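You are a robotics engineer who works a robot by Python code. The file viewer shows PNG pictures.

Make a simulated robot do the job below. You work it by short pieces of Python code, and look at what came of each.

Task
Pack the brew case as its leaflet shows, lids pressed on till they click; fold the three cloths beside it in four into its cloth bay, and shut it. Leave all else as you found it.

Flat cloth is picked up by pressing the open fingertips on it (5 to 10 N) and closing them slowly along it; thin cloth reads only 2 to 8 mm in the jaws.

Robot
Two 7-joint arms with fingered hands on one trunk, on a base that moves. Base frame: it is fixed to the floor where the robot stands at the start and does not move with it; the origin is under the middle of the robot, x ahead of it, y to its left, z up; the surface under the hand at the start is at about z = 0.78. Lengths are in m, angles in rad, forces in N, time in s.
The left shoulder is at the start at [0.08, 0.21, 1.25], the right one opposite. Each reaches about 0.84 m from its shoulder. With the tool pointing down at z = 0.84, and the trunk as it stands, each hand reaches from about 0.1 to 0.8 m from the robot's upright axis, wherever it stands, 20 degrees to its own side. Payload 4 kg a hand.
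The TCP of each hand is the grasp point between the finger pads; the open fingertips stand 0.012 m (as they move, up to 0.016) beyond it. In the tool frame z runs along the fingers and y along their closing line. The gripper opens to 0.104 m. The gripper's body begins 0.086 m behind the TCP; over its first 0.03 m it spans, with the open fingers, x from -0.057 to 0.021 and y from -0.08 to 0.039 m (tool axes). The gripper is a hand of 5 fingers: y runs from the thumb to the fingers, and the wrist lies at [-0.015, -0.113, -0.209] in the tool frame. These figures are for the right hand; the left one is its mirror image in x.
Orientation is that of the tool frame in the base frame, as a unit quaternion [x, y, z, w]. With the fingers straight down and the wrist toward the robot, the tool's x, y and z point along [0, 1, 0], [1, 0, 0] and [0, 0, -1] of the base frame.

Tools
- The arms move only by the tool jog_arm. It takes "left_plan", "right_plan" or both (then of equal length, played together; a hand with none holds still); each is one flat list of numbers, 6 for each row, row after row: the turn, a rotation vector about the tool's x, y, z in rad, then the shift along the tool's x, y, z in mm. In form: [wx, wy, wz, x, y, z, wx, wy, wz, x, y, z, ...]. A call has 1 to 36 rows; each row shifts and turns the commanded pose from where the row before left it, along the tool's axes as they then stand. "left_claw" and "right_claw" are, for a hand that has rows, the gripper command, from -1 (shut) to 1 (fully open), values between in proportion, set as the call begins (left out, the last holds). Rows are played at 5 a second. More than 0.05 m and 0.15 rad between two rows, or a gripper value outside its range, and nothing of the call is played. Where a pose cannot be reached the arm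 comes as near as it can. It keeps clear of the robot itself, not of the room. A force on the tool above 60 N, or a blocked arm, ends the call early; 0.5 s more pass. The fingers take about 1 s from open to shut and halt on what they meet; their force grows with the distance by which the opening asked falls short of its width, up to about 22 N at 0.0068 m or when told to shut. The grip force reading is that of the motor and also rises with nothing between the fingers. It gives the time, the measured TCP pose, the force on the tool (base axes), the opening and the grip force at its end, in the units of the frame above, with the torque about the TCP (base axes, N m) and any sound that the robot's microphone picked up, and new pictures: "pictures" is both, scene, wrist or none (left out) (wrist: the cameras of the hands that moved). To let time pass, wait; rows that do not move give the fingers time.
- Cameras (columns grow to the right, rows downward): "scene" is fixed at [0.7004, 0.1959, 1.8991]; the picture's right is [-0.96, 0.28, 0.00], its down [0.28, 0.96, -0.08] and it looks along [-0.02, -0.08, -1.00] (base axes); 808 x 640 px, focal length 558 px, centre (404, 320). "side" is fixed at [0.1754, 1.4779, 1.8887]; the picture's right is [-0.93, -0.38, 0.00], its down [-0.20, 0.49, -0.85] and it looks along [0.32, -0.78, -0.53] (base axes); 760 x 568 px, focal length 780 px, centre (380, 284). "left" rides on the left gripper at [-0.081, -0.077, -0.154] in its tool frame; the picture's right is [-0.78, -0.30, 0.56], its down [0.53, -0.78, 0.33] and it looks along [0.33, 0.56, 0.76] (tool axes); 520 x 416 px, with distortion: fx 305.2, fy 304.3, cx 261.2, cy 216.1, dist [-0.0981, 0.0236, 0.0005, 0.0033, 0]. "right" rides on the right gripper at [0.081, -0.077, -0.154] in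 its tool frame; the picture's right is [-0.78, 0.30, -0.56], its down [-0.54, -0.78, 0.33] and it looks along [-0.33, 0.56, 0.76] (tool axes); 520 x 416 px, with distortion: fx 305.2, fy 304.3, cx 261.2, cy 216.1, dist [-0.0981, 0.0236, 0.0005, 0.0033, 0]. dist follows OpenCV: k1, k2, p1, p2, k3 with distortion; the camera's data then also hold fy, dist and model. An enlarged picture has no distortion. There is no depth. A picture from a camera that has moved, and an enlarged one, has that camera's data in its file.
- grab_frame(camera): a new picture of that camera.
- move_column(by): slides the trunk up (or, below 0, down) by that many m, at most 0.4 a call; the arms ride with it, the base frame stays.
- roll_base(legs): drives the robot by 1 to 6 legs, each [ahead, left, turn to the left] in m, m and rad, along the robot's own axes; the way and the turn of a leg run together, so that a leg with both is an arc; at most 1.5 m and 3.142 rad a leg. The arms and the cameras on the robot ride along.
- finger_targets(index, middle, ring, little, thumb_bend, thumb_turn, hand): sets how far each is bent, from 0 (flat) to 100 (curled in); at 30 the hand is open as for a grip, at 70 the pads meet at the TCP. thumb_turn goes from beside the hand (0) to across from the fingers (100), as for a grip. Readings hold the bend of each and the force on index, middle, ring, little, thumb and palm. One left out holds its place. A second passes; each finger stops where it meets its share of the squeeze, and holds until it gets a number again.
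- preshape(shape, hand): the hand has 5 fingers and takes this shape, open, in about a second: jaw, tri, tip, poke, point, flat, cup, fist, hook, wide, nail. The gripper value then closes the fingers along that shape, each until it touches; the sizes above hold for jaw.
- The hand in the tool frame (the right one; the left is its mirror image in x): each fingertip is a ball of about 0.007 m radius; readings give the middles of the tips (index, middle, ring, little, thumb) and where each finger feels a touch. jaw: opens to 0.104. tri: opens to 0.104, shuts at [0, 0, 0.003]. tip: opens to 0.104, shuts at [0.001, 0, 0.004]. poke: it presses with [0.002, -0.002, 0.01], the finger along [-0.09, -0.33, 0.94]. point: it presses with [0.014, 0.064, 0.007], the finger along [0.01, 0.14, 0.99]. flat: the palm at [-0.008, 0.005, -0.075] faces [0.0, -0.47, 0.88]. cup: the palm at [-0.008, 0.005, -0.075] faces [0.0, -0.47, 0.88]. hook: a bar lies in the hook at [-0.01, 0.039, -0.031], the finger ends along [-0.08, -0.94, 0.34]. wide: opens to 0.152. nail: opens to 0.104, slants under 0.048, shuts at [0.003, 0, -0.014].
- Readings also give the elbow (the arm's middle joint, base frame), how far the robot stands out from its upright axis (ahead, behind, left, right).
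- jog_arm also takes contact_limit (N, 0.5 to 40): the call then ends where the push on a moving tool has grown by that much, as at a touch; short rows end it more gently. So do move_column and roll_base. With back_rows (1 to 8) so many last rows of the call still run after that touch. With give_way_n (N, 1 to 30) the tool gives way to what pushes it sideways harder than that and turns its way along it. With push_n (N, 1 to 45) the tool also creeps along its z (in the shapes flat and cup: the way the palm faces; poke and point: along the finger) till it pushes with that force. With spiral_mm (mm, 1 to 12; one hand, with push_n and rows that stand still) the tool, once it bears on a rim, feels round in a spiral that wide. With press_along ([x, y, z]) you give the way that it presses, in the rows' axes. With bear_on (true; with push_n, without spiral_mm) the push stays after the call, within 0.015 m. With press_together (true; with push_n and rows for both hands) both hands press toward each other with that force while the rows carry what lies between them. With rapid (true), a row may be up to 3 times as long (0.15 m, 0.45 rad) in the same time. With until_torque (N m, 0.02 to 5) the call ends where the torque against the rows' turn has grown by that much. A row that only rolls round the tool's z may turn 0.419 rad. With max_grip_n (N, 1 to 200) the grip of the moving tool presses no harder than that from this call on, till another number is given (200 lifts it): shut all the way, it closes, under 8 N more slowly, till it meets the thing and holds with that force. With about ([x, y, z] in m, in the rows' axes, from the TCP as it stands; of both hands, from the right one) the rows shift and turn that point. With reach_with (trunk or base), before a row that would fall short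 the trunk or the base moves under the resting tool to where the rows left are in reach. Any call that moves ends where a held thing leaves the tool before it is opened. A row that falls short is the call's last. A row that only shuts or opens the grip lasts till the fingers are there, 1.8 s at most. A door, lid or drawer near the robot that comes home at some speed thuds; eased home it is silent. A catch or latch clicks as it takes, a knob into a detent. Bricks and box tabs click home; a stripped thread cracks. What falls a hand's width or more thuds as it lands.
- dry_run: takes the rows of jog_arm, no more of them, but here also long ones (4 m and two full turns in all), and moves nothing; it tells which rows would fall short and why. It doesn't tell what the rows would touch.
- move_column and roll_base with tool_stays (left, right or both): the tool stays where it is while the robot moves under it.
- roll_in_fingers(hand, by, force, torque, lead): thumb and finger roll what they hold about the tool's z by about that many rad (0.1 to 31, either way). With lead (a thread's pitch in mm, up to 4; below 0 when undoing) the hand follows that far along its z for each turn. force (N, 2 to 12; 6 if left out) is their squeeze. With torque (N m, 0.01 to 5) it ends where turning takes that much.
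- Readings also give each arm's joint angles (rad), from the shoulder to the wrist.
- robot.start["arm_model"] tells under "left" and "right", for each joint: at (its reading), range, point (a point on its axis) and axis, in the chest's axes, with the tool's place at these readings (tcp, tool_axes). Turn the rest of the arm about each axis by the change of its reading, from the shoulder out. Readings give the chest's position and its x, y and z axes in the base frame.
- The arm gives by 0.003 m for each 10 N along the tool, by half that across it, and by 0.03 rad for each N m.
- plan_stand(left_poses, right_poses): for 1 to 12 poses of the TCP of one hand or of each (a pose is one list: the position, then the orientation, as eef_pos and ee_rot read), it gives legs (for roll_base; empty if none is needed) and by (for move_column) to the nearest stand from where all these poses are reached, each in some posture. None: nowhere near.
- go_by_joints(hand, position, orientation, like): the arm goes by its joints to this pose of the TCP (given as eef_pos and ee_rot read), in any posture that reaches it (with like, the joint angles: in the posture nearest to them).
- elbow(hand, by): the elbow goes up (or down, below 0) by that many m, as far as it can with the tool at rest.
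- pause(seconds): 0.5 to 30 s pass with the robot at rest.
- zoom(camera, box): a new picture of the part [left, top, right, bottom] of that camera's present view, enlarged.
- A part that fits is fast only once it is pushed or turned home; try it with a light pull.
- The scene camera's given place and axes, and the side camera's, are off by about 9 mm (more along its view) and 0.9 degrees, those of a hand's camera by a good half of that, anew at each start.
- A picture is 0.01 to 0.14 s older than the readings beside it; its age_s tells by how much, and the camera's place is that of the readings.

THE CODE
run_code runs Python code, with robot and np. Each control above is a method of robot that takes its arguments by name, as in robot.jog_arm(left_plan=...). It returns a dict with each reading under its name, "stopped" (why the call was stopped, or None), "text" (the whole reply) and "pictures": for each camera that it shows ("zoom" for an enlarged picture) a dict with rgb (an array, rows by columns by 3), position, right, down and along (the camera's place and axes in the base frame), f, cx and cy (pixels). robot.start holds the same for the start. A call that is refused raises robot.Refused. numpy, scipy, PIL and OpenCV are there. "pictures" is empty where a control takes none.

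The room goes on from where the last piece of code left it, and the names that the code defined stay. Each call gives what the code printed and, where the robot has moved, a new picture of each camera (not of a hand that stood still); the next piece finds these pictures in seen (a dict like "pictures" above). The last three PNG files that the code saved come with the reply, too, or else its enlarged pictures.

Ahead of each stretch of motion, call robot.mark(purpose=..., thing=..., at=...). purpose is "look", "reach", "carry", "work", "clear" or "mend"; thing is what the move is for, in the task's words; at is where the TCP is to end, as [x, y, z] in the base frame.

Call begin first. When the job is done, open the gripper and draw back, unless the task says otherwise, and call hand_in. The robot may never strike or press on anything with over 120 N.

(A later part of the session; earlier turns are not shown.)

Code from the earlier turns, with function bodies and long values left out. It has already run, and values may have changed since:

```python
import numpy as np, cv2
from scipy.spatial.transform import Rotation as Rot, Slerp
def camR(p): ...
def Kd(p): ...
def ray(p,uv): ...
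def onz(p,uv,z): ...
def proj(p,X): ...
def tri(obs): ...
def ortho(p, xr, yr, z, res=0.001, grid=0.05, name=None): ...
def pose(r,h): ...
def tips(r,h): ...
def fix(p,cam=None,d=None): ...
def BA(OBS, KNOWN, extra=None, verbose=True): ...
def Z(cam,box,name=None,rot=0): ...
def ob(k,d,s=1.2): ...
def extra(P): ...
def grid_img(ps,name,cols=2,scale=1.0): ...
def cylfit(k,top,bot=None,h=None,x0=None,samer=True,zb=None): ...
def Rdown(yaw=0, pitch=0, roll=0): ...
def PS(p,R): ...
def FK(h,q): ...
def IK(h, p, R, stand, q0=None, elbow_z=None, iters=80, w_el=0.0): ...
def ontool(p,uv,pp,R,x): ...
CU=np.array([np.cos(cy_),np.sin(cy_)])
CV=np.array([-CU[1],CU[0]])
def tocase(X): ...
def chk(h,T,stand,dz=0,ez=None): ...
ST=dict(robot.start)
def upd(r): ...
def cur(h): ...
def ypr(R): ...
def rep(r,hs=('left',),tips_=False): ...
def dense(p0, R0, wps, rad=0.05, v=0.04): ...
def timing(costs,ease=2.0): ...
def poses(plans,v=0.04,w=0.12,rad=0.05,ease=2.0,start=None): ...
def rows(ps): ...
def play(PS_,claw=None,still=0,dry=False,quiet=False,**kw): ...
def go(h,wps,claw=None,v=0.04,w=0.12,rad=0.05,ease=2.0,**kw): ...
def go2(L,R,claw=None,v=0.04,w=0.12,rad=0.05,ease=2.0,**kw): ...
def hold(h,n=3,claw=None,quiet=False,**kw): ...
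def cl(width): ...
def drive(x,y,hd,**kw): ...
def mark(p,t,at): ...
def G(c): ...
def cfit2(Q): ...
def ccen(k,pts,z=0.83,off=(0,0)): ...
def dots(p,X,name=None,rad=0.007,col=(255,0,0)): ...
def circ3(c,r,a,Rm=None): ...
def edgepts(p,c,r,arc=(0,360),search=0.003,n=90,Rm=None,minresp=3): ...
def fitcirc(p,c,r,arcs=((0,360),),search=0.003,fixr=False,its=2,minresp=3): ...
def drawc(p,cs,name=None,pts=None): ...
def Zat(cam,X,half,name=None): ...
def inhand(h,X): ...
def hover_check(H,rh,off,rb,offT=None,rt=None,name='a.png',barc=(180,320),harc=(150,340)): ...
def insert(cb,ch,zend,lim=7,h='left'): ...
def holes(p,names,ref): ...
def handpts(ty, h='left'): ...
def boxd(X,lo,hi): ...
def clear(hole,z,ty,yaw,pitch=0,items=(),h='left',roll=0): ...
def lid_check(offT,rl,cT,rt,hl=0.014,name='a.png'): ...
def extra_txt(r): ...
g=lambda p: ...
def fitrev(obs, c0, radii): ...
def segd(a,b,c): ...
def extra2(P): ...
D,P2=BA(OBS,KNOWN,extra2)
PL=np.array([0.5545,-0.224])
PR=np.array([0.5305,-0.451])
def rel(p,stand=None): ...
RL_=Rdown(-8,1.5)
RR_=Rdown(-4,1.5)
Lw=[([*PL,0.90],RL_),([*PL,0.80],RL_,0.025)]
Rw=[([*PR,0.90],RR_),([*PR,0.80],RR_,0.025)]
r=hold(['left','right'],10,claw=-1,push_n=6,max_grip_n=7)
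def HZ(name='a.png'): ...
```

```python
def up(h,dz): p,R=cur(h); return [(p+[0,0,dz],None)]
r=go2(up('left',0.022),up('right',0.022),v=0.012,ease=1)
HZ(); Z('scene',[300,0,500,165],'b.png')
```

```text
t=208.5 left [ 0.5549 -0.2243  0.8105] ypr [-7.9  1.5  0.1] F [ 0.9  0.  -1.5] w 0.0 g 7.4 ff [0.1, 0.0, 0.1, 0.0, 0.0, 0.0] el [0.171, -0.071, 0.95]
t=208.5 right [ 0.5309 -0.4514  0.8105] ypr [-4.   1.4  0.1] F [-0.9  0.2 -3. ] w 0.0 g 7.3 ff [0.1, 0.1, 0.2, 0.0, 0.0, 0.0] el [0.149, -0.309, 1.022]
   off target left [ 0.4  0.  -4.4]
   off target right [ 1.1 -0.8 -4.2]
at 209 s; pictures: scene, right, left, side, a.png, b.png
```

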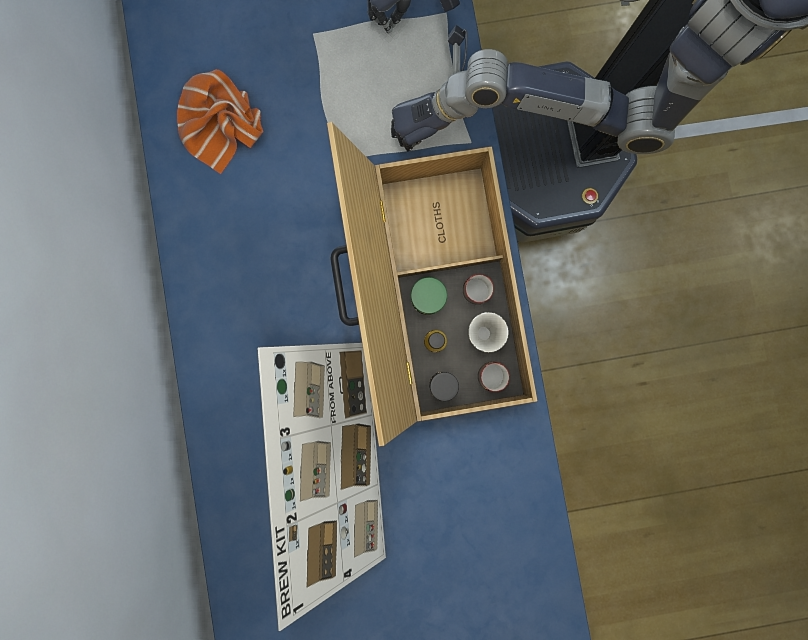

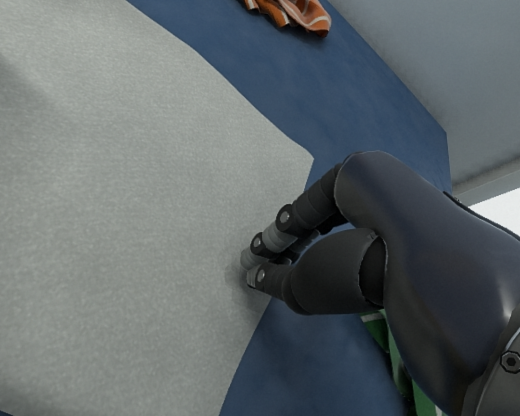

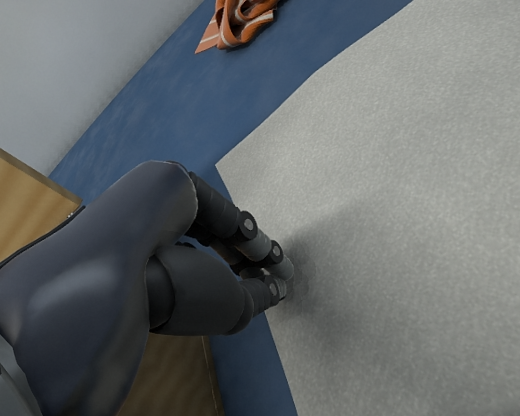

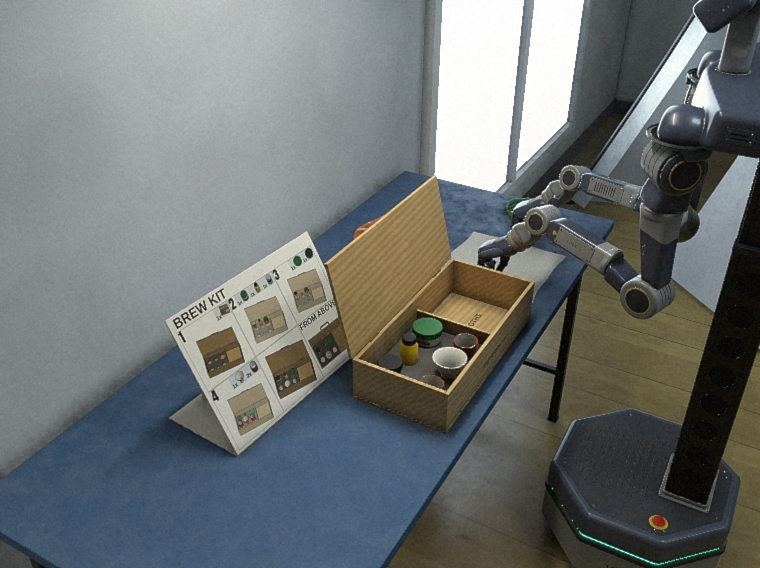

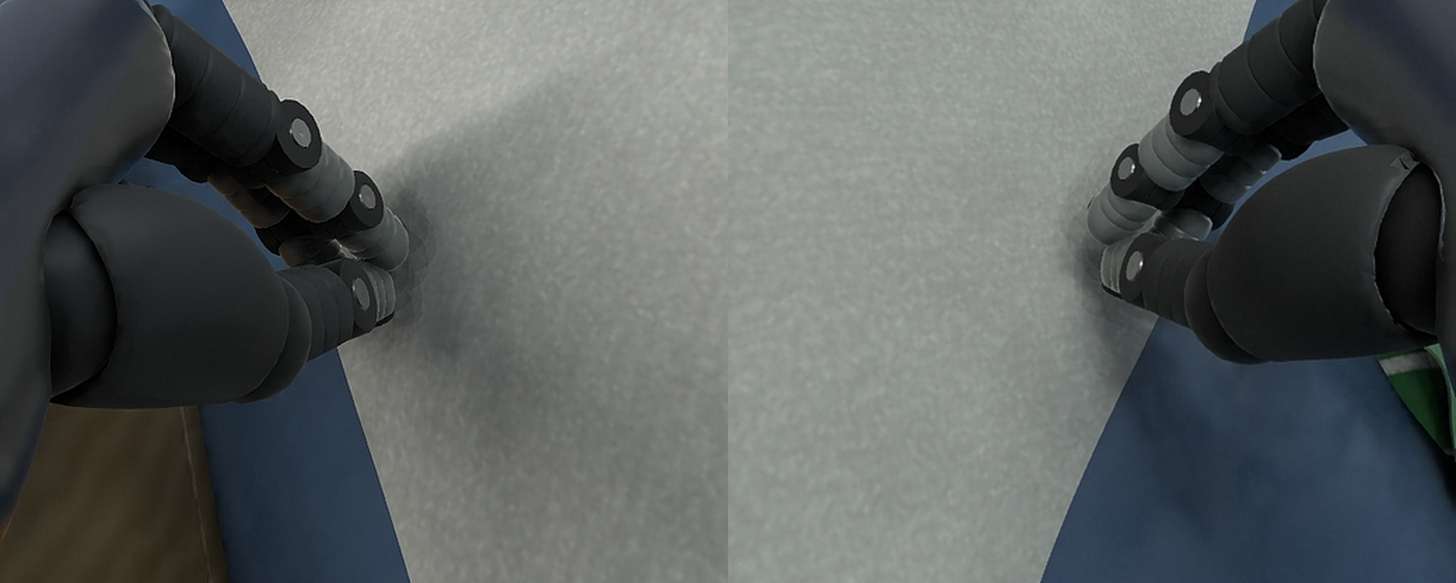

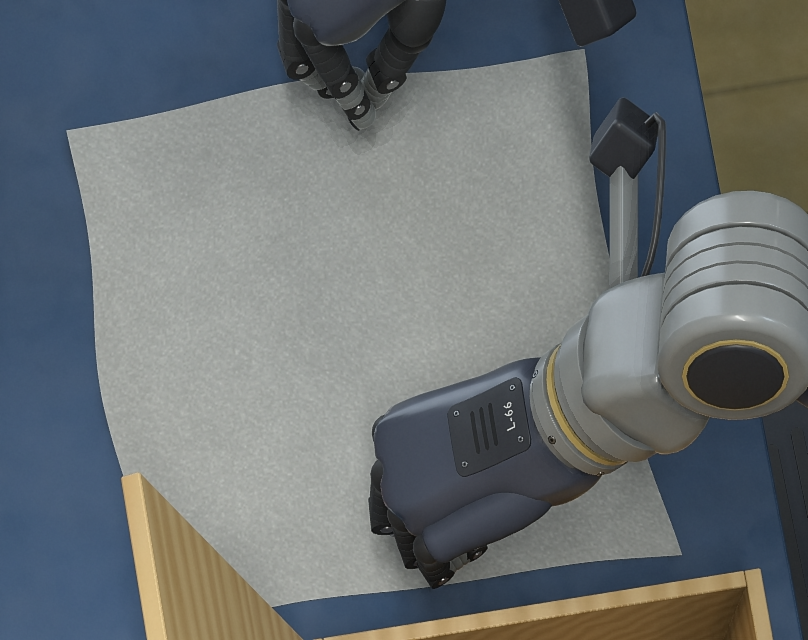

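```python
z=Z('scene',[300,0,500,165]); q=fix(z)
c3,c4,c1=onz(q,np.array([(67,130),(586,50),(682,555.)]),0.7812); print(c3-P2['wc3'],c4-P2['wc4'],c1-P2['wc1'])
PL=PL+(c1-P2['wc1'])[:2]; PR=PR+((c3-P2['wc3']+c4-P2['wc4'])/2)[:2]; print(PL,PR)
RL_=Rdown(-8,-0.3); RR_=Rdown(-4,-0.3)
mark('mend','white cloth',[*PR,0.793])
r=go2([([*PL,0.808],RL_,0.004),([*PL,0.796],RL_,0.006)],[([*PR,0.808],RR_,0.004),([*PR,0.796],RR_,0.006)],claw=dict(left=cl(0.075),right=cl(0.075)),ease=0.5,quiet=True)
M0={h:np.array(ST[h+'_moment']) for h in ['left','right']}; F0={h:np.array(ST[h+'_contact_force']) for h in ['left','right']}
def FM():
    for h in ['left','right']: print(h,'dF',(np.array(ST[h+'_contact_force'])-F0[h]).round(1),'dM',(np.array(ST[h+'_moment'])-M0[h]).round(2),np.array(ST[h+'_fingertips'])[[0,1,4],1:].tolist())
r=hold(['left','right'],6,push_n=9); FM()
z0=Z('scene',[300,0,500,165])
r=hold(['left','right'],3,claw=cl(0.055),push_n=9,max_grip_n=200); FM()
z1=Z('scene',[300,0,500,165]); grid_img([z0,z1],'b.png',scale=0.9); HZ();
```

```text
[ 0.0168 -0.0039  0.    ] [ 0.0199 -0.0004 -0.0001] [ 0.025  -0.0009  0.    ]
[ 0.5795 -0.2249] [ 0.5489 -0.4532]
  * left_mean force [-0.05, 0.93, 6.23]
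  * right_mean force [-0.87, 1.2, 7.38]
t=214.7 left [ 0.5803 -0.2249  0.7914] ypr [-8.3  0.3  0. ] F [-0.9  1.1  7.4] w 0.0755 g 0.0 ff [0.0, 0.0, 0.0, 0.0, 0.0, 0.0] el [0.208, -0.054, 0.953]
t=214.7 right [ 0.5494 -0.4532  0.7919] ypr [-4.1  0.5 -0.5] F [-2.2  1.5 10.8] w 0.0768 g 0.1 ff [0.1, 0.0, 0.1, 0.0, 0.1, 0.0] el [0.17, -0.316, 1.019]
left dF [-0.6  0.5  6.7] dM [-0.01 -0.38  0.03] [[0.0451, 0.0035], [0.0438, 0.003], [-0.046, 0.0032]]
right dF [-2.   0.6 11.1] dM [-0.28 -0.38 -0.3 ] [[0.0456, 0.004], [0.0436, 0.0043], [-0.0446, 0.0038]]
  * left_mean force [-0.7, 0.35, 9.27]
  * right_mean force [-0.48, 0.66, 8.26]
t=215.8 left [ 0.5797 -0.2254  0.7914] ypr [-8.4 -0.1 -0.1] F [-2.3  1.   8.3] w 0.0506 g 14.9 ff [0.0, 0.0, 0.0, 0.0, 0.8, 0.0] el [0.209, -0.053, 0.953]
t=215.8 right [ 0.5486 -0.4526  0.7917] ypr [-4.   0.  -0.2] F [ 0.1 -0.3  6.9] w 0.0495 g 15.2 ff [0.1, 0.0, 0.0, 0.1, 0.1, 0.0] el [0.172, -0.315, 1.02]
left dF [-2.   0.4  7.6] dM [-0.04 -0.26 -0.01] [[0.0288, 0.0027], [0.0329, 0.0024], [-0.0308, 0.0029]]
right dF [ 0.3 -1.2  7.2] dM [ 0.09 -0.24 -0.04] [[0.0308, 0.0038], [0.0337, 0.0033], [-0.0292, 0.0027]]
at 216 s; pictures: scene, right, left, side, b.png, a.png
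```

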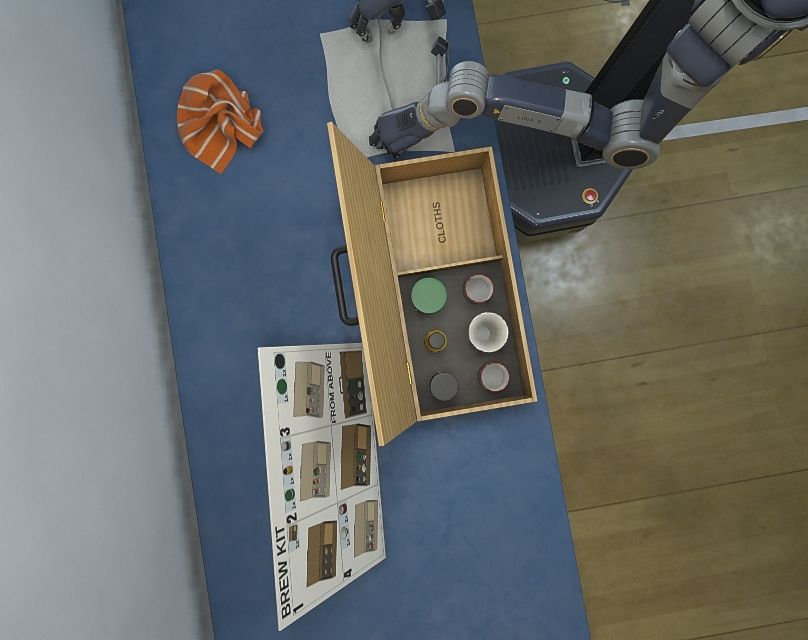

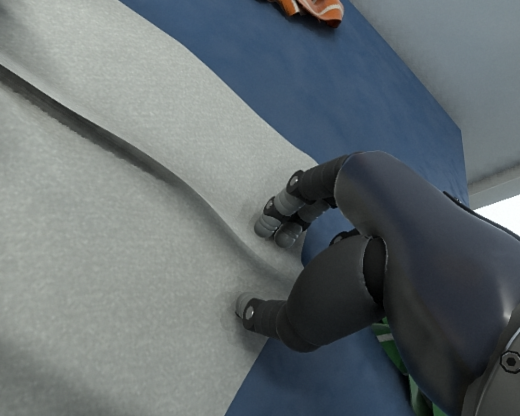

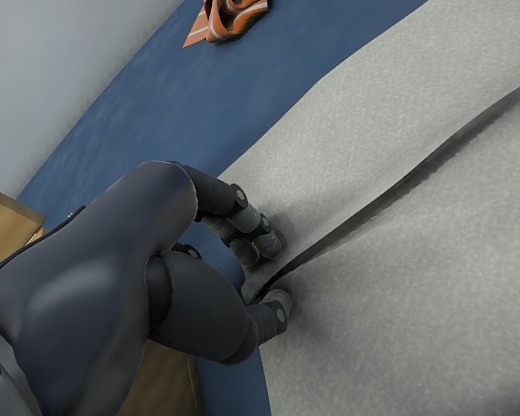

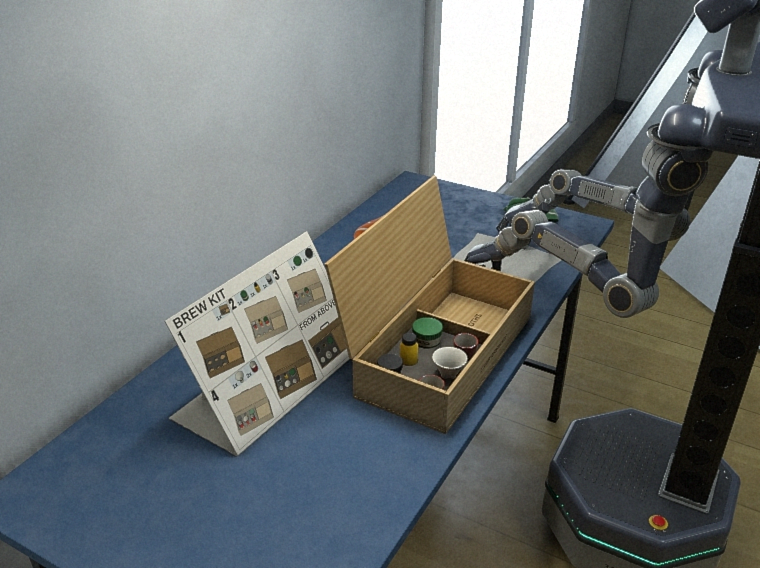

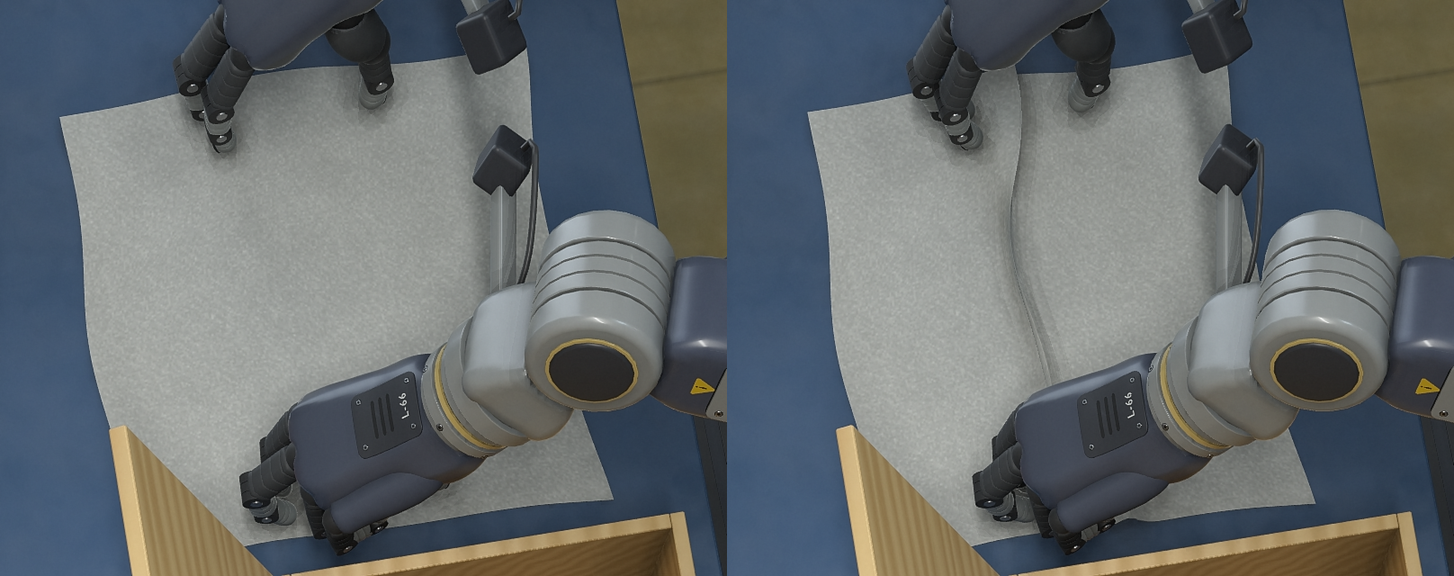

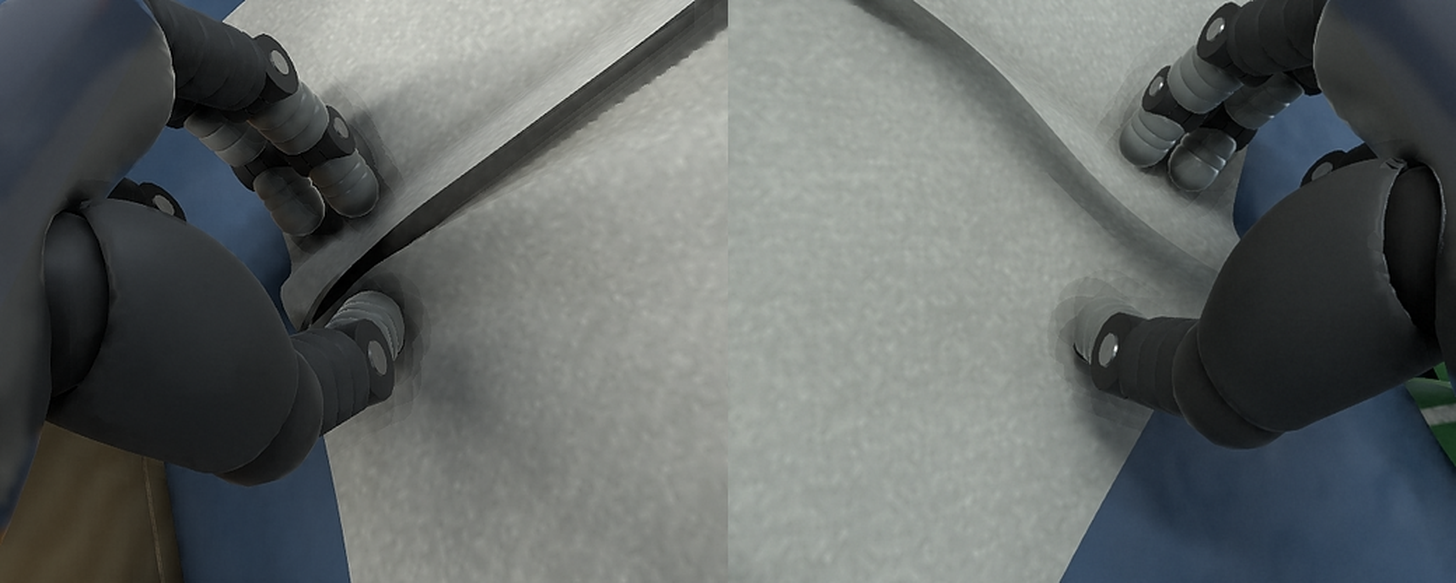

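```python
mark('work','white cloth',[*PR,0.793])
r=hold(['left','right'],3,claw=cl(0.028),push_n=8,quiet=True)
r=hold(['left','right'],5,claw=-1,push_n=7,max_grip_n=18); FM()
z1=Z('scene',[300,0,500,165],'b.png'); HZ();
```

```text
* left_mean force [-0.25, -1.58, 7.82]
  * right_mean force [0.43, 1.03, 8.12]
t=219.3 left [ 0.5803 -0.2261  0.791 ] ypr [-8.5  0.2 -0.3] F [ 0.2 -1.   7.4] w 0.0108 g 18.2 ff [0.1, 0.0, 0.1, 0.1, 0.1, 0.0] el [0.207, -0.054, 0.953]
t=219.3 right [ 0.5501 -0.453   0.791 ] ypr [-4.   0.4  0.1] F [0.4 0.8 6.8] w 0.007 g 17.9 ff [0.0, 0.0, 0.0, 0.1, 0.0, 0.0] el [0.171, -0.317, 1.018]
left dF [ 0.5 -1.6  6.7] dM [ 0.04 -0.13 -0.1 ] [[0.0092, 0.0032], [0.0094, 0.0017], [-0.0063, -0.0002]]
right dF [ 0.6 -0.1  7.1] dM [ 0.07 -0.38 -0.3 ] [[0.0089, 0.0029], [0.0056, 0.0019], [-0.0028, -0.0004]]
at 219 s; pictures: scene, right, left, side, b.png, a.png
```

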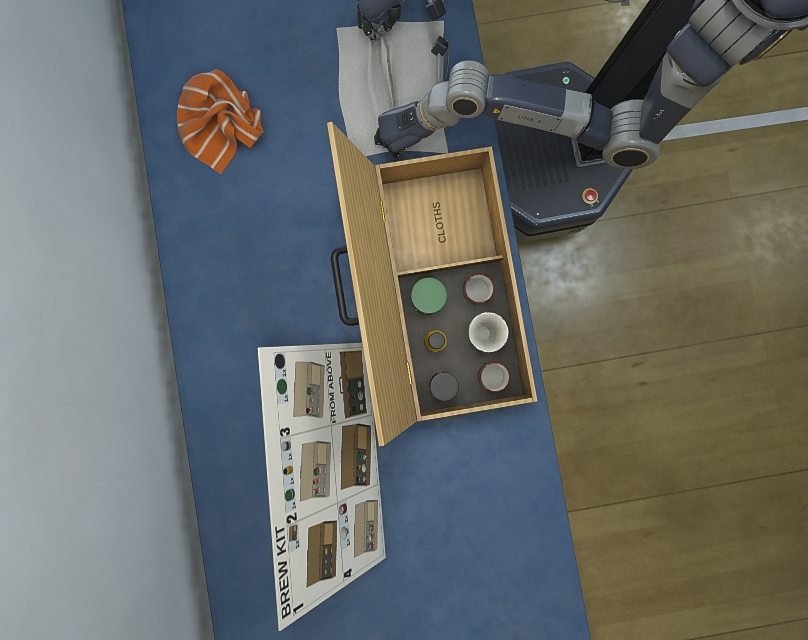

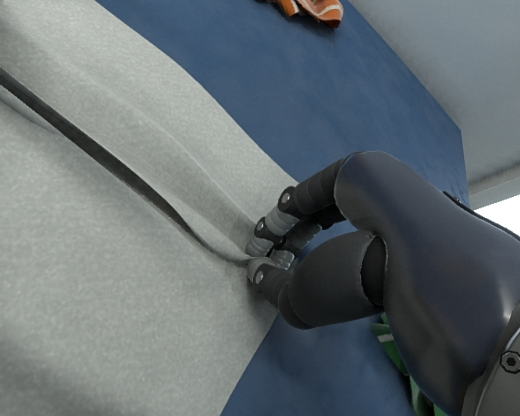

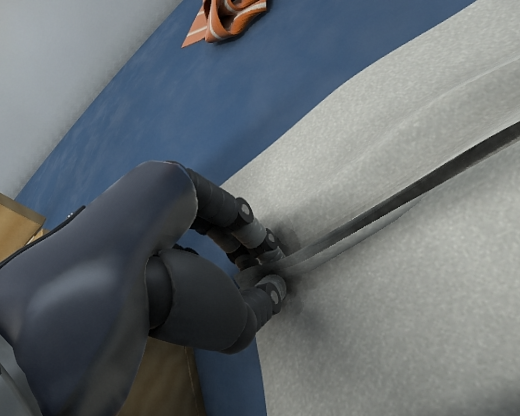

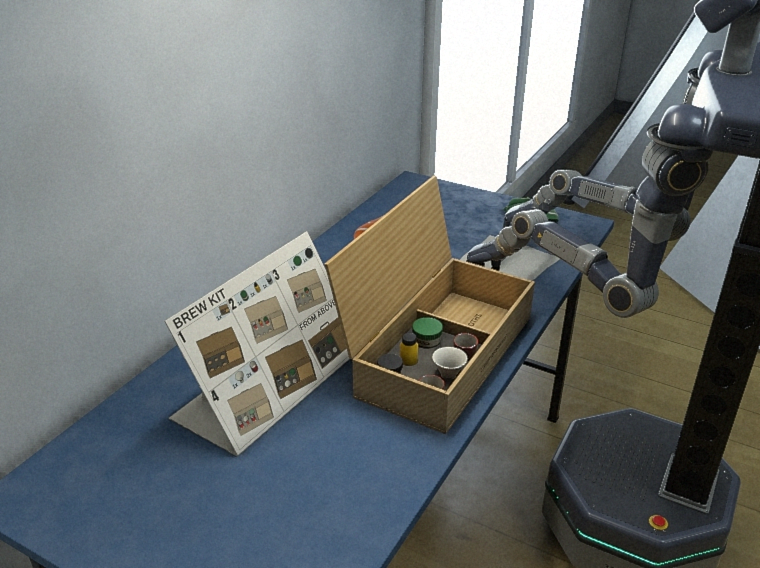

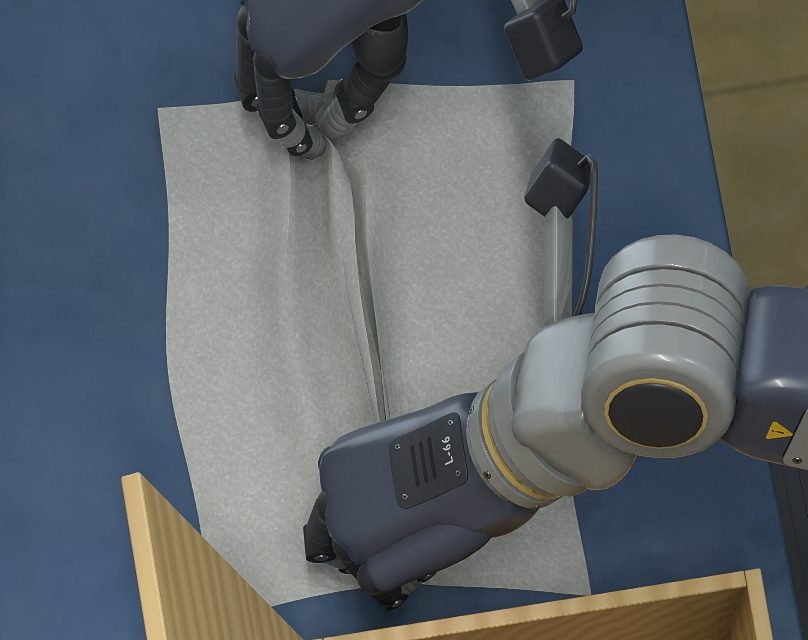

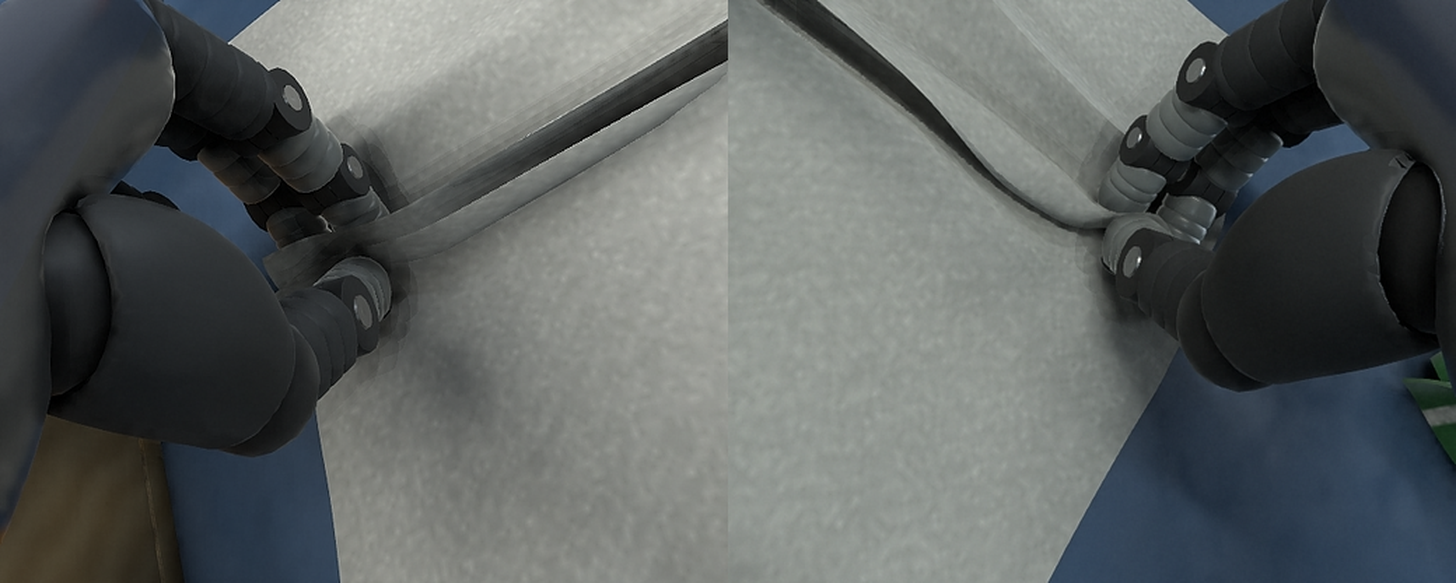

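```python
TU=np.array([CU[0],CU[1],0]); TV=np.array([CV[0],CV[1],0]); UP=np.array([0,0,1.])
pl=cur('left')[0]; pr=cur('right')[0]
d=0.02*TU-0.025*TV+0.165*UP
r=go2([(pl+0.03*UP,None),(pl+d,None)],[(pr+0.03*UP,None),(pr+d,None)],v=0.02,rad=0.02,still=3)
Z('side',[420,150,620,310],'b.png')
a=G('left');b=G('right')
```

```text
* left_mean force [1.49, 1.49, -3.12]
  * right_mean force [-0.04, -0.06, -3.02]
t=222.3 left [ 0.5972 -0.2527  0.9515] ypr [-8.4 -0.4 -0.1] F [ 1.3  1.6 -2.6] w 0.0024 g 17.9 ff [0.0, 0.1, 0.1, 0.1, 0.0, 0.0] el [0.322, -0.037, 0.99]
t=222.3 right [ 0.5669 -0.48    0.9519] ypr [-4.  -0.2 -0.1] F [ 0.   0.6 -2.7] w 0.0033 g 18.1 ff [0.0, 0.1, 0.0, 0.0, 0.0, 0.1] el [0.243, -0.29, 1.07]
   off target left [ 0.1  0.7 -4.5]
   off target right [ 0.   0.3 -4.1]
at 223 s; pictures: scene, right, left, side, b.png
```

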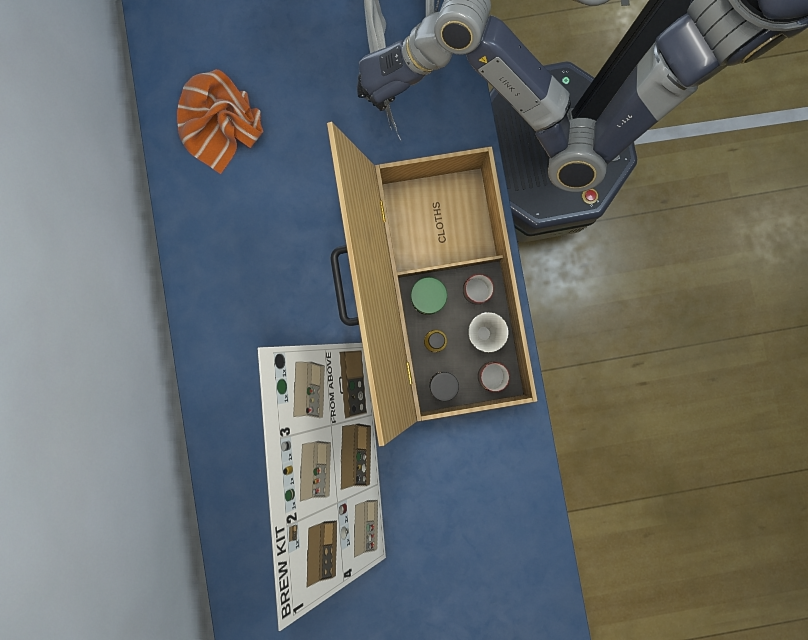

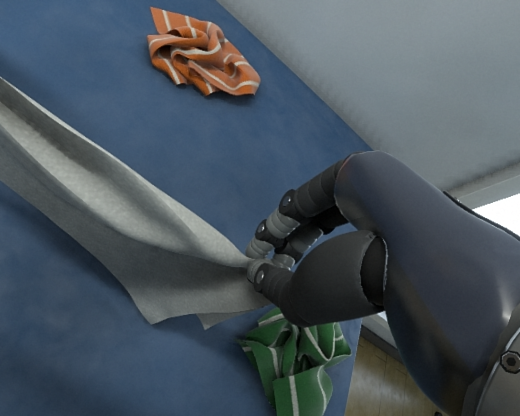

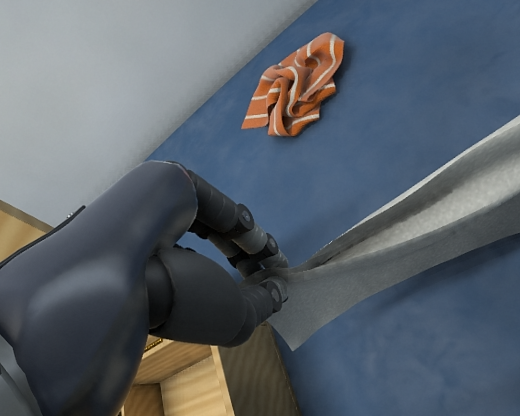

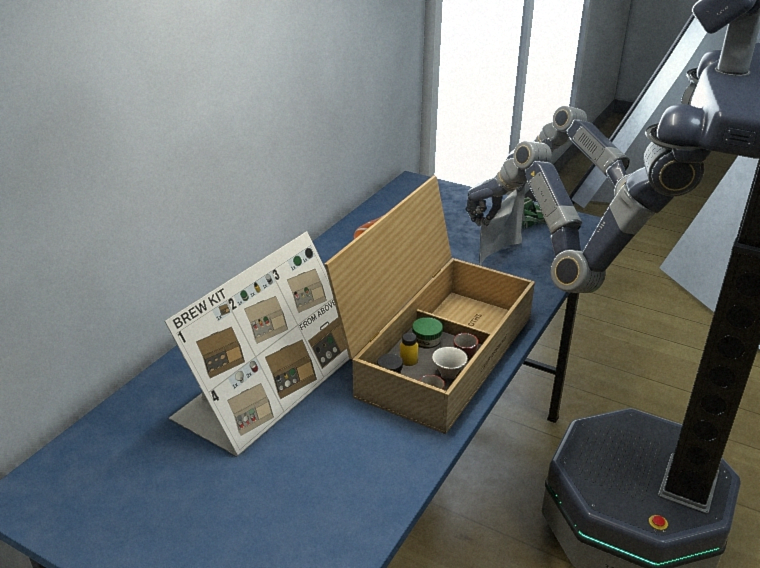

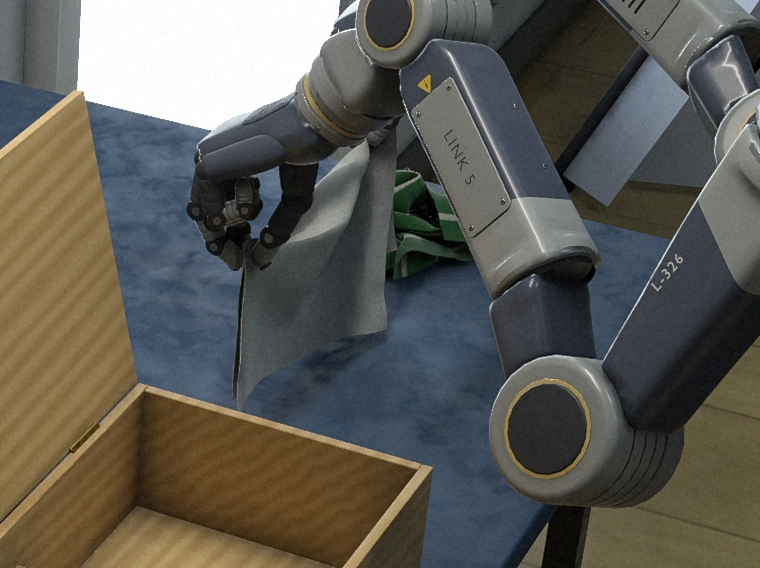

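```python
sdz=Z('side',[465,200,545,275]); lz=Z('left',[240,240,370,365]); rz=Z('right',[90,230,290,370])
grid_img([g(sdz),g(lz),g(rz)],'a.png')
sd=Z('side',[420,150,620,310]); 
print(tri([(fix(G('left')),(293,351)),(fix(sd),(240,410))]))
print(tri([(fix(G('right')),(152,324)),(fix(sd),(387,331))]))
v=ray(fix(G('right')),(205,329)); o=fix(G('right'))['position']
for x in [0.56,0.57,0.58]: print(o+v*(x-o[0])/v[0])
```

```text
(array([ 0.5825, -0.1996,  0.8539]), [1.2472085270819027, 1.4270000876422586])
(array([ 0.5348, -0.4647,  0.7915]), [0.12914449825665542, 0.15102133083539537])
[ 0.56   -0.5429  0.7322]
[ 0.57   -0.5654  0.6763]
[ 0.58   -0.5878  0.6204]
at 225 s; pictures: a.png
```

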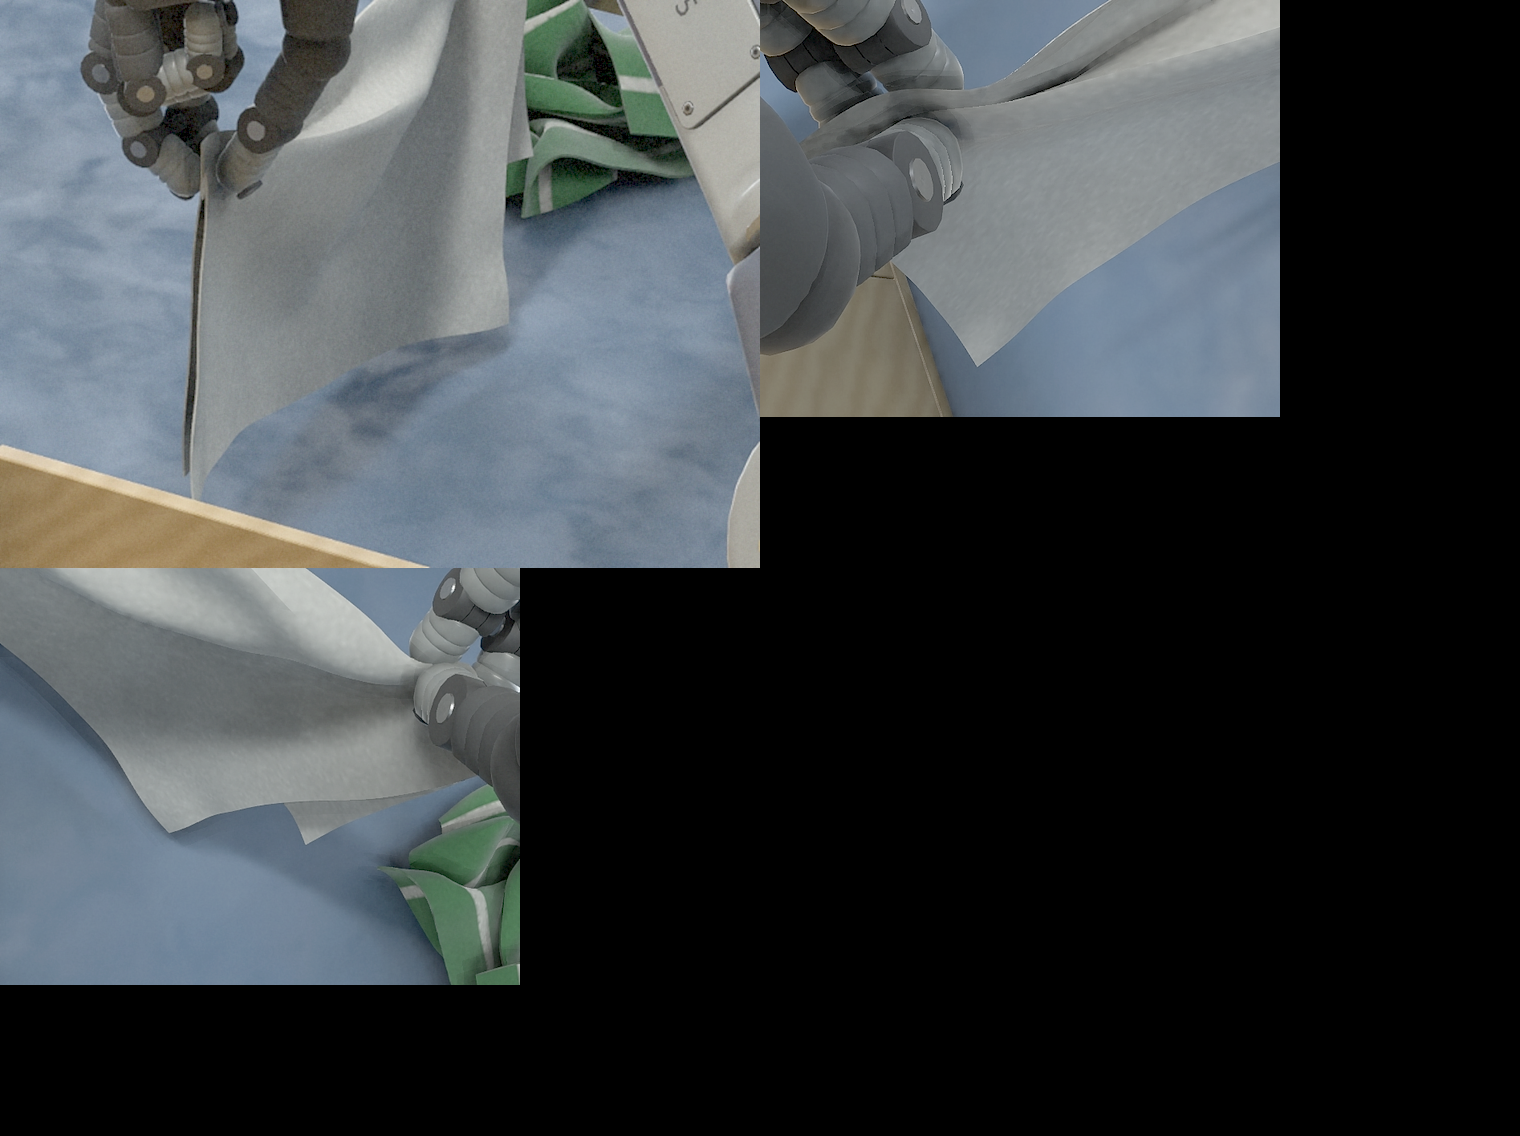

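```python
pl=cur('left')[0]; pr=cur('right')[0]
def at(p,du=0,dv=0,z=None): q=p+du*TU+dv*TV; return q if z is None else np.r_[q[:2],z]
Lw=[(at(pl,.055,0,0.93),None),(at(pl,.01,0,0.90),None),(at(pl,.045,0,0.89),None)]
Rw=[(at(pr,.065,0,0.955),None),(at(pr,.01,0,0.905),None),(at(pr,.045,0,0.885),None)]
r=go2(Lw,Rw,v=0.012,rad=0.008,still=2)
def look3(name='a.png',sbox=[450,190,590,295],cbox=[300,0,500,165]):
    a=Z('side',sbox); b=Z('scene',cbox); grid_img([g(a),b],name); return a,b
look3();
```

```text
* left_mean force [-2.42, 2.17, 1.0]
  * right_mean force [-1.28, 1.08, -0.33]
t=229.1 left [ 0.6421 -0.2585  0.89  ] ypr [-8.3 -0.1 -0.1] F [-1.9  2.3  1. ] w 0.0024 g 18.6 ff [0.0, 0.0, 0.0, 0.1, 0.0, 0.0] el [0.322, -0.04, 0.99]
t=229.1 right [ 0.6124 -0.4852  0.8845] ypr [-3.9 -0.3 -0. ] F [-1.2  1.2 -0.8] w 0.0033 g 18.2 ff [0.0, 0.1, 0.0, 0.1, 0.0, 0.0] el [0.259, -0.312, 1.055]
at 229 s; pictures: scene, right, left, side, a.png
```

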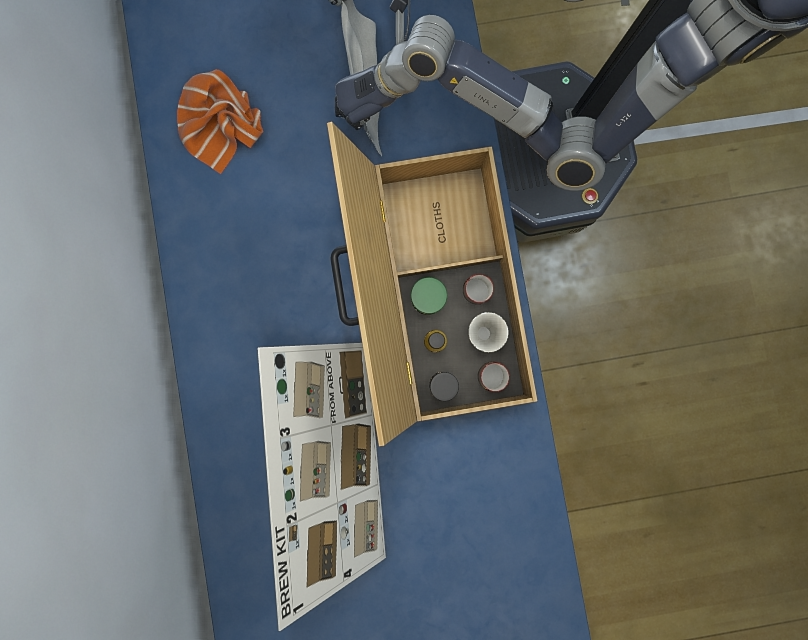

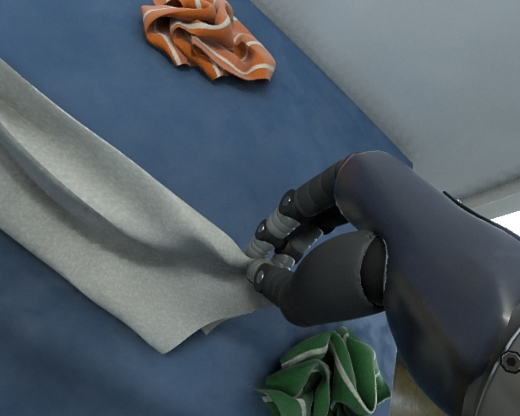

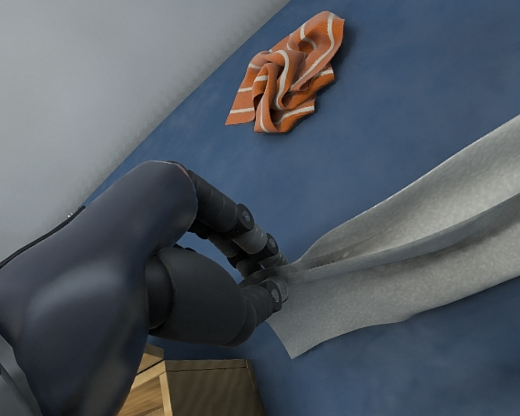

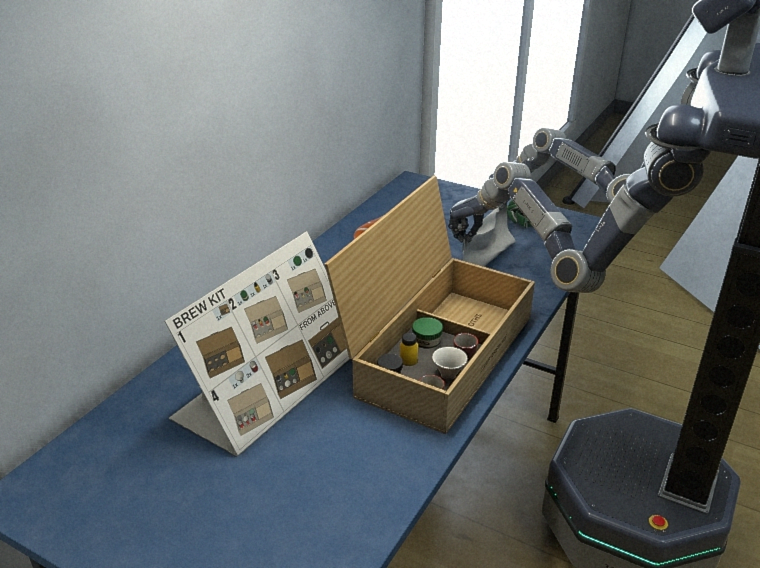

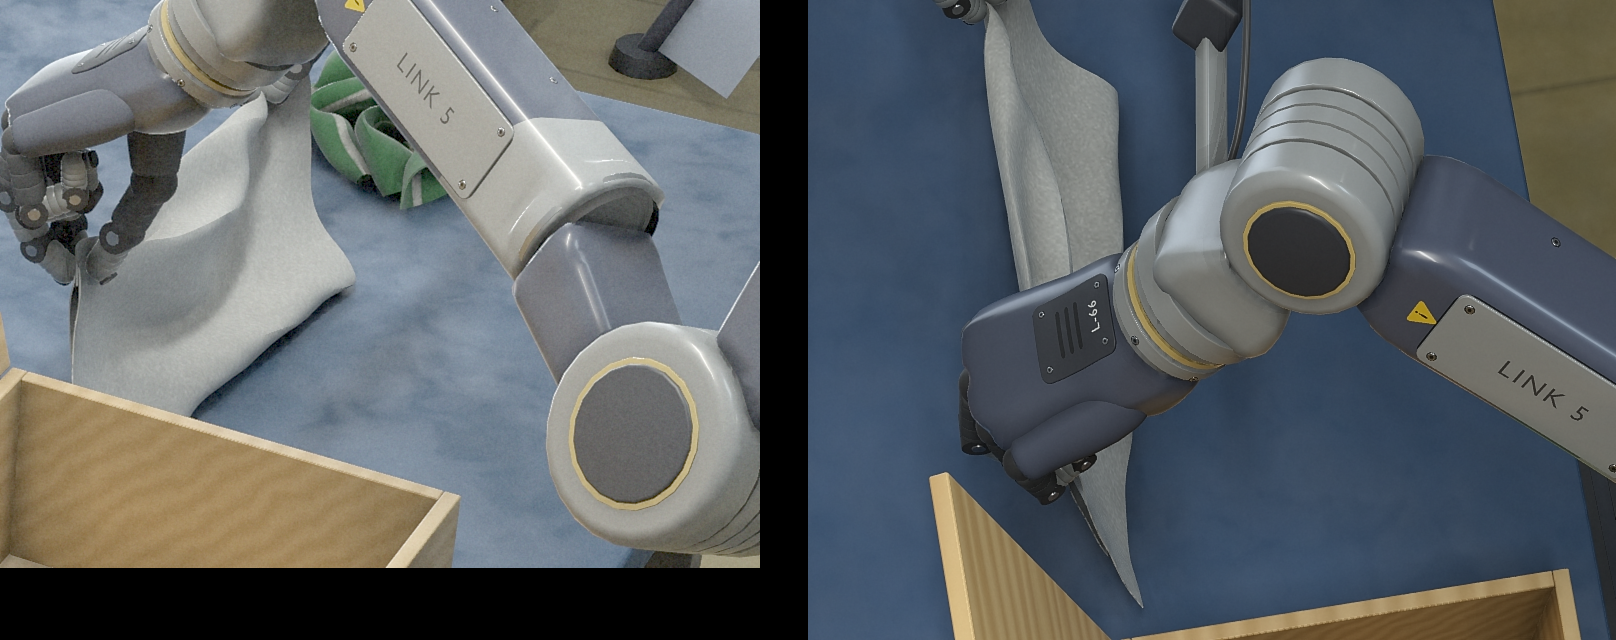

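```python
pl=cur('left')[0]; pr=cur('right')[0]
RL2=Rdown(-8,10); RR2=Rdown(-4,10)
Lw=[(at(pl,-.008,0,0.868),None),(at(pl,-.06,0,0.828),RL2),(at(pl,-.112,0,0.803),RL2)]
Rw=[(at(pr,-.008,0,0.862),None),(at(pr,-.055,0,0.825),RR2),(at(pr,-.10,0,0.803),RR2)]
r=go2(Lw,Rw,v=0.012,rad=0.02,still=2)
look3();
```

```text
* left_mean force [-0.65, 0.11, 0.74]
  * right_mean force [-0.5, 0.0, -2.34]
t=232.6 left [ 0.5306 -0.2457  0.803 ] ypr [-8.   9.7  0.1] F [-0.8  0.2  0.7] w 0.0024 g 17.4 ff [0.0, 0.0, 0.0, 0.0, 0.0, 0.1] el [0.107, -0.103, 0.959]
t=232.6 right [ 0.5128 -0.4733  0.8031] ypr [-3.9  9.9 -0.3] F [-0.7  0.3 -1.6] w 0.0033 g 17.9 ff [0.0, 0.0, 0.0, 0.0, 0.0, 0.0] el [0.114, -0.311, 1.02]
at 233 s; pictures: scene, right, left, side, a.png
```

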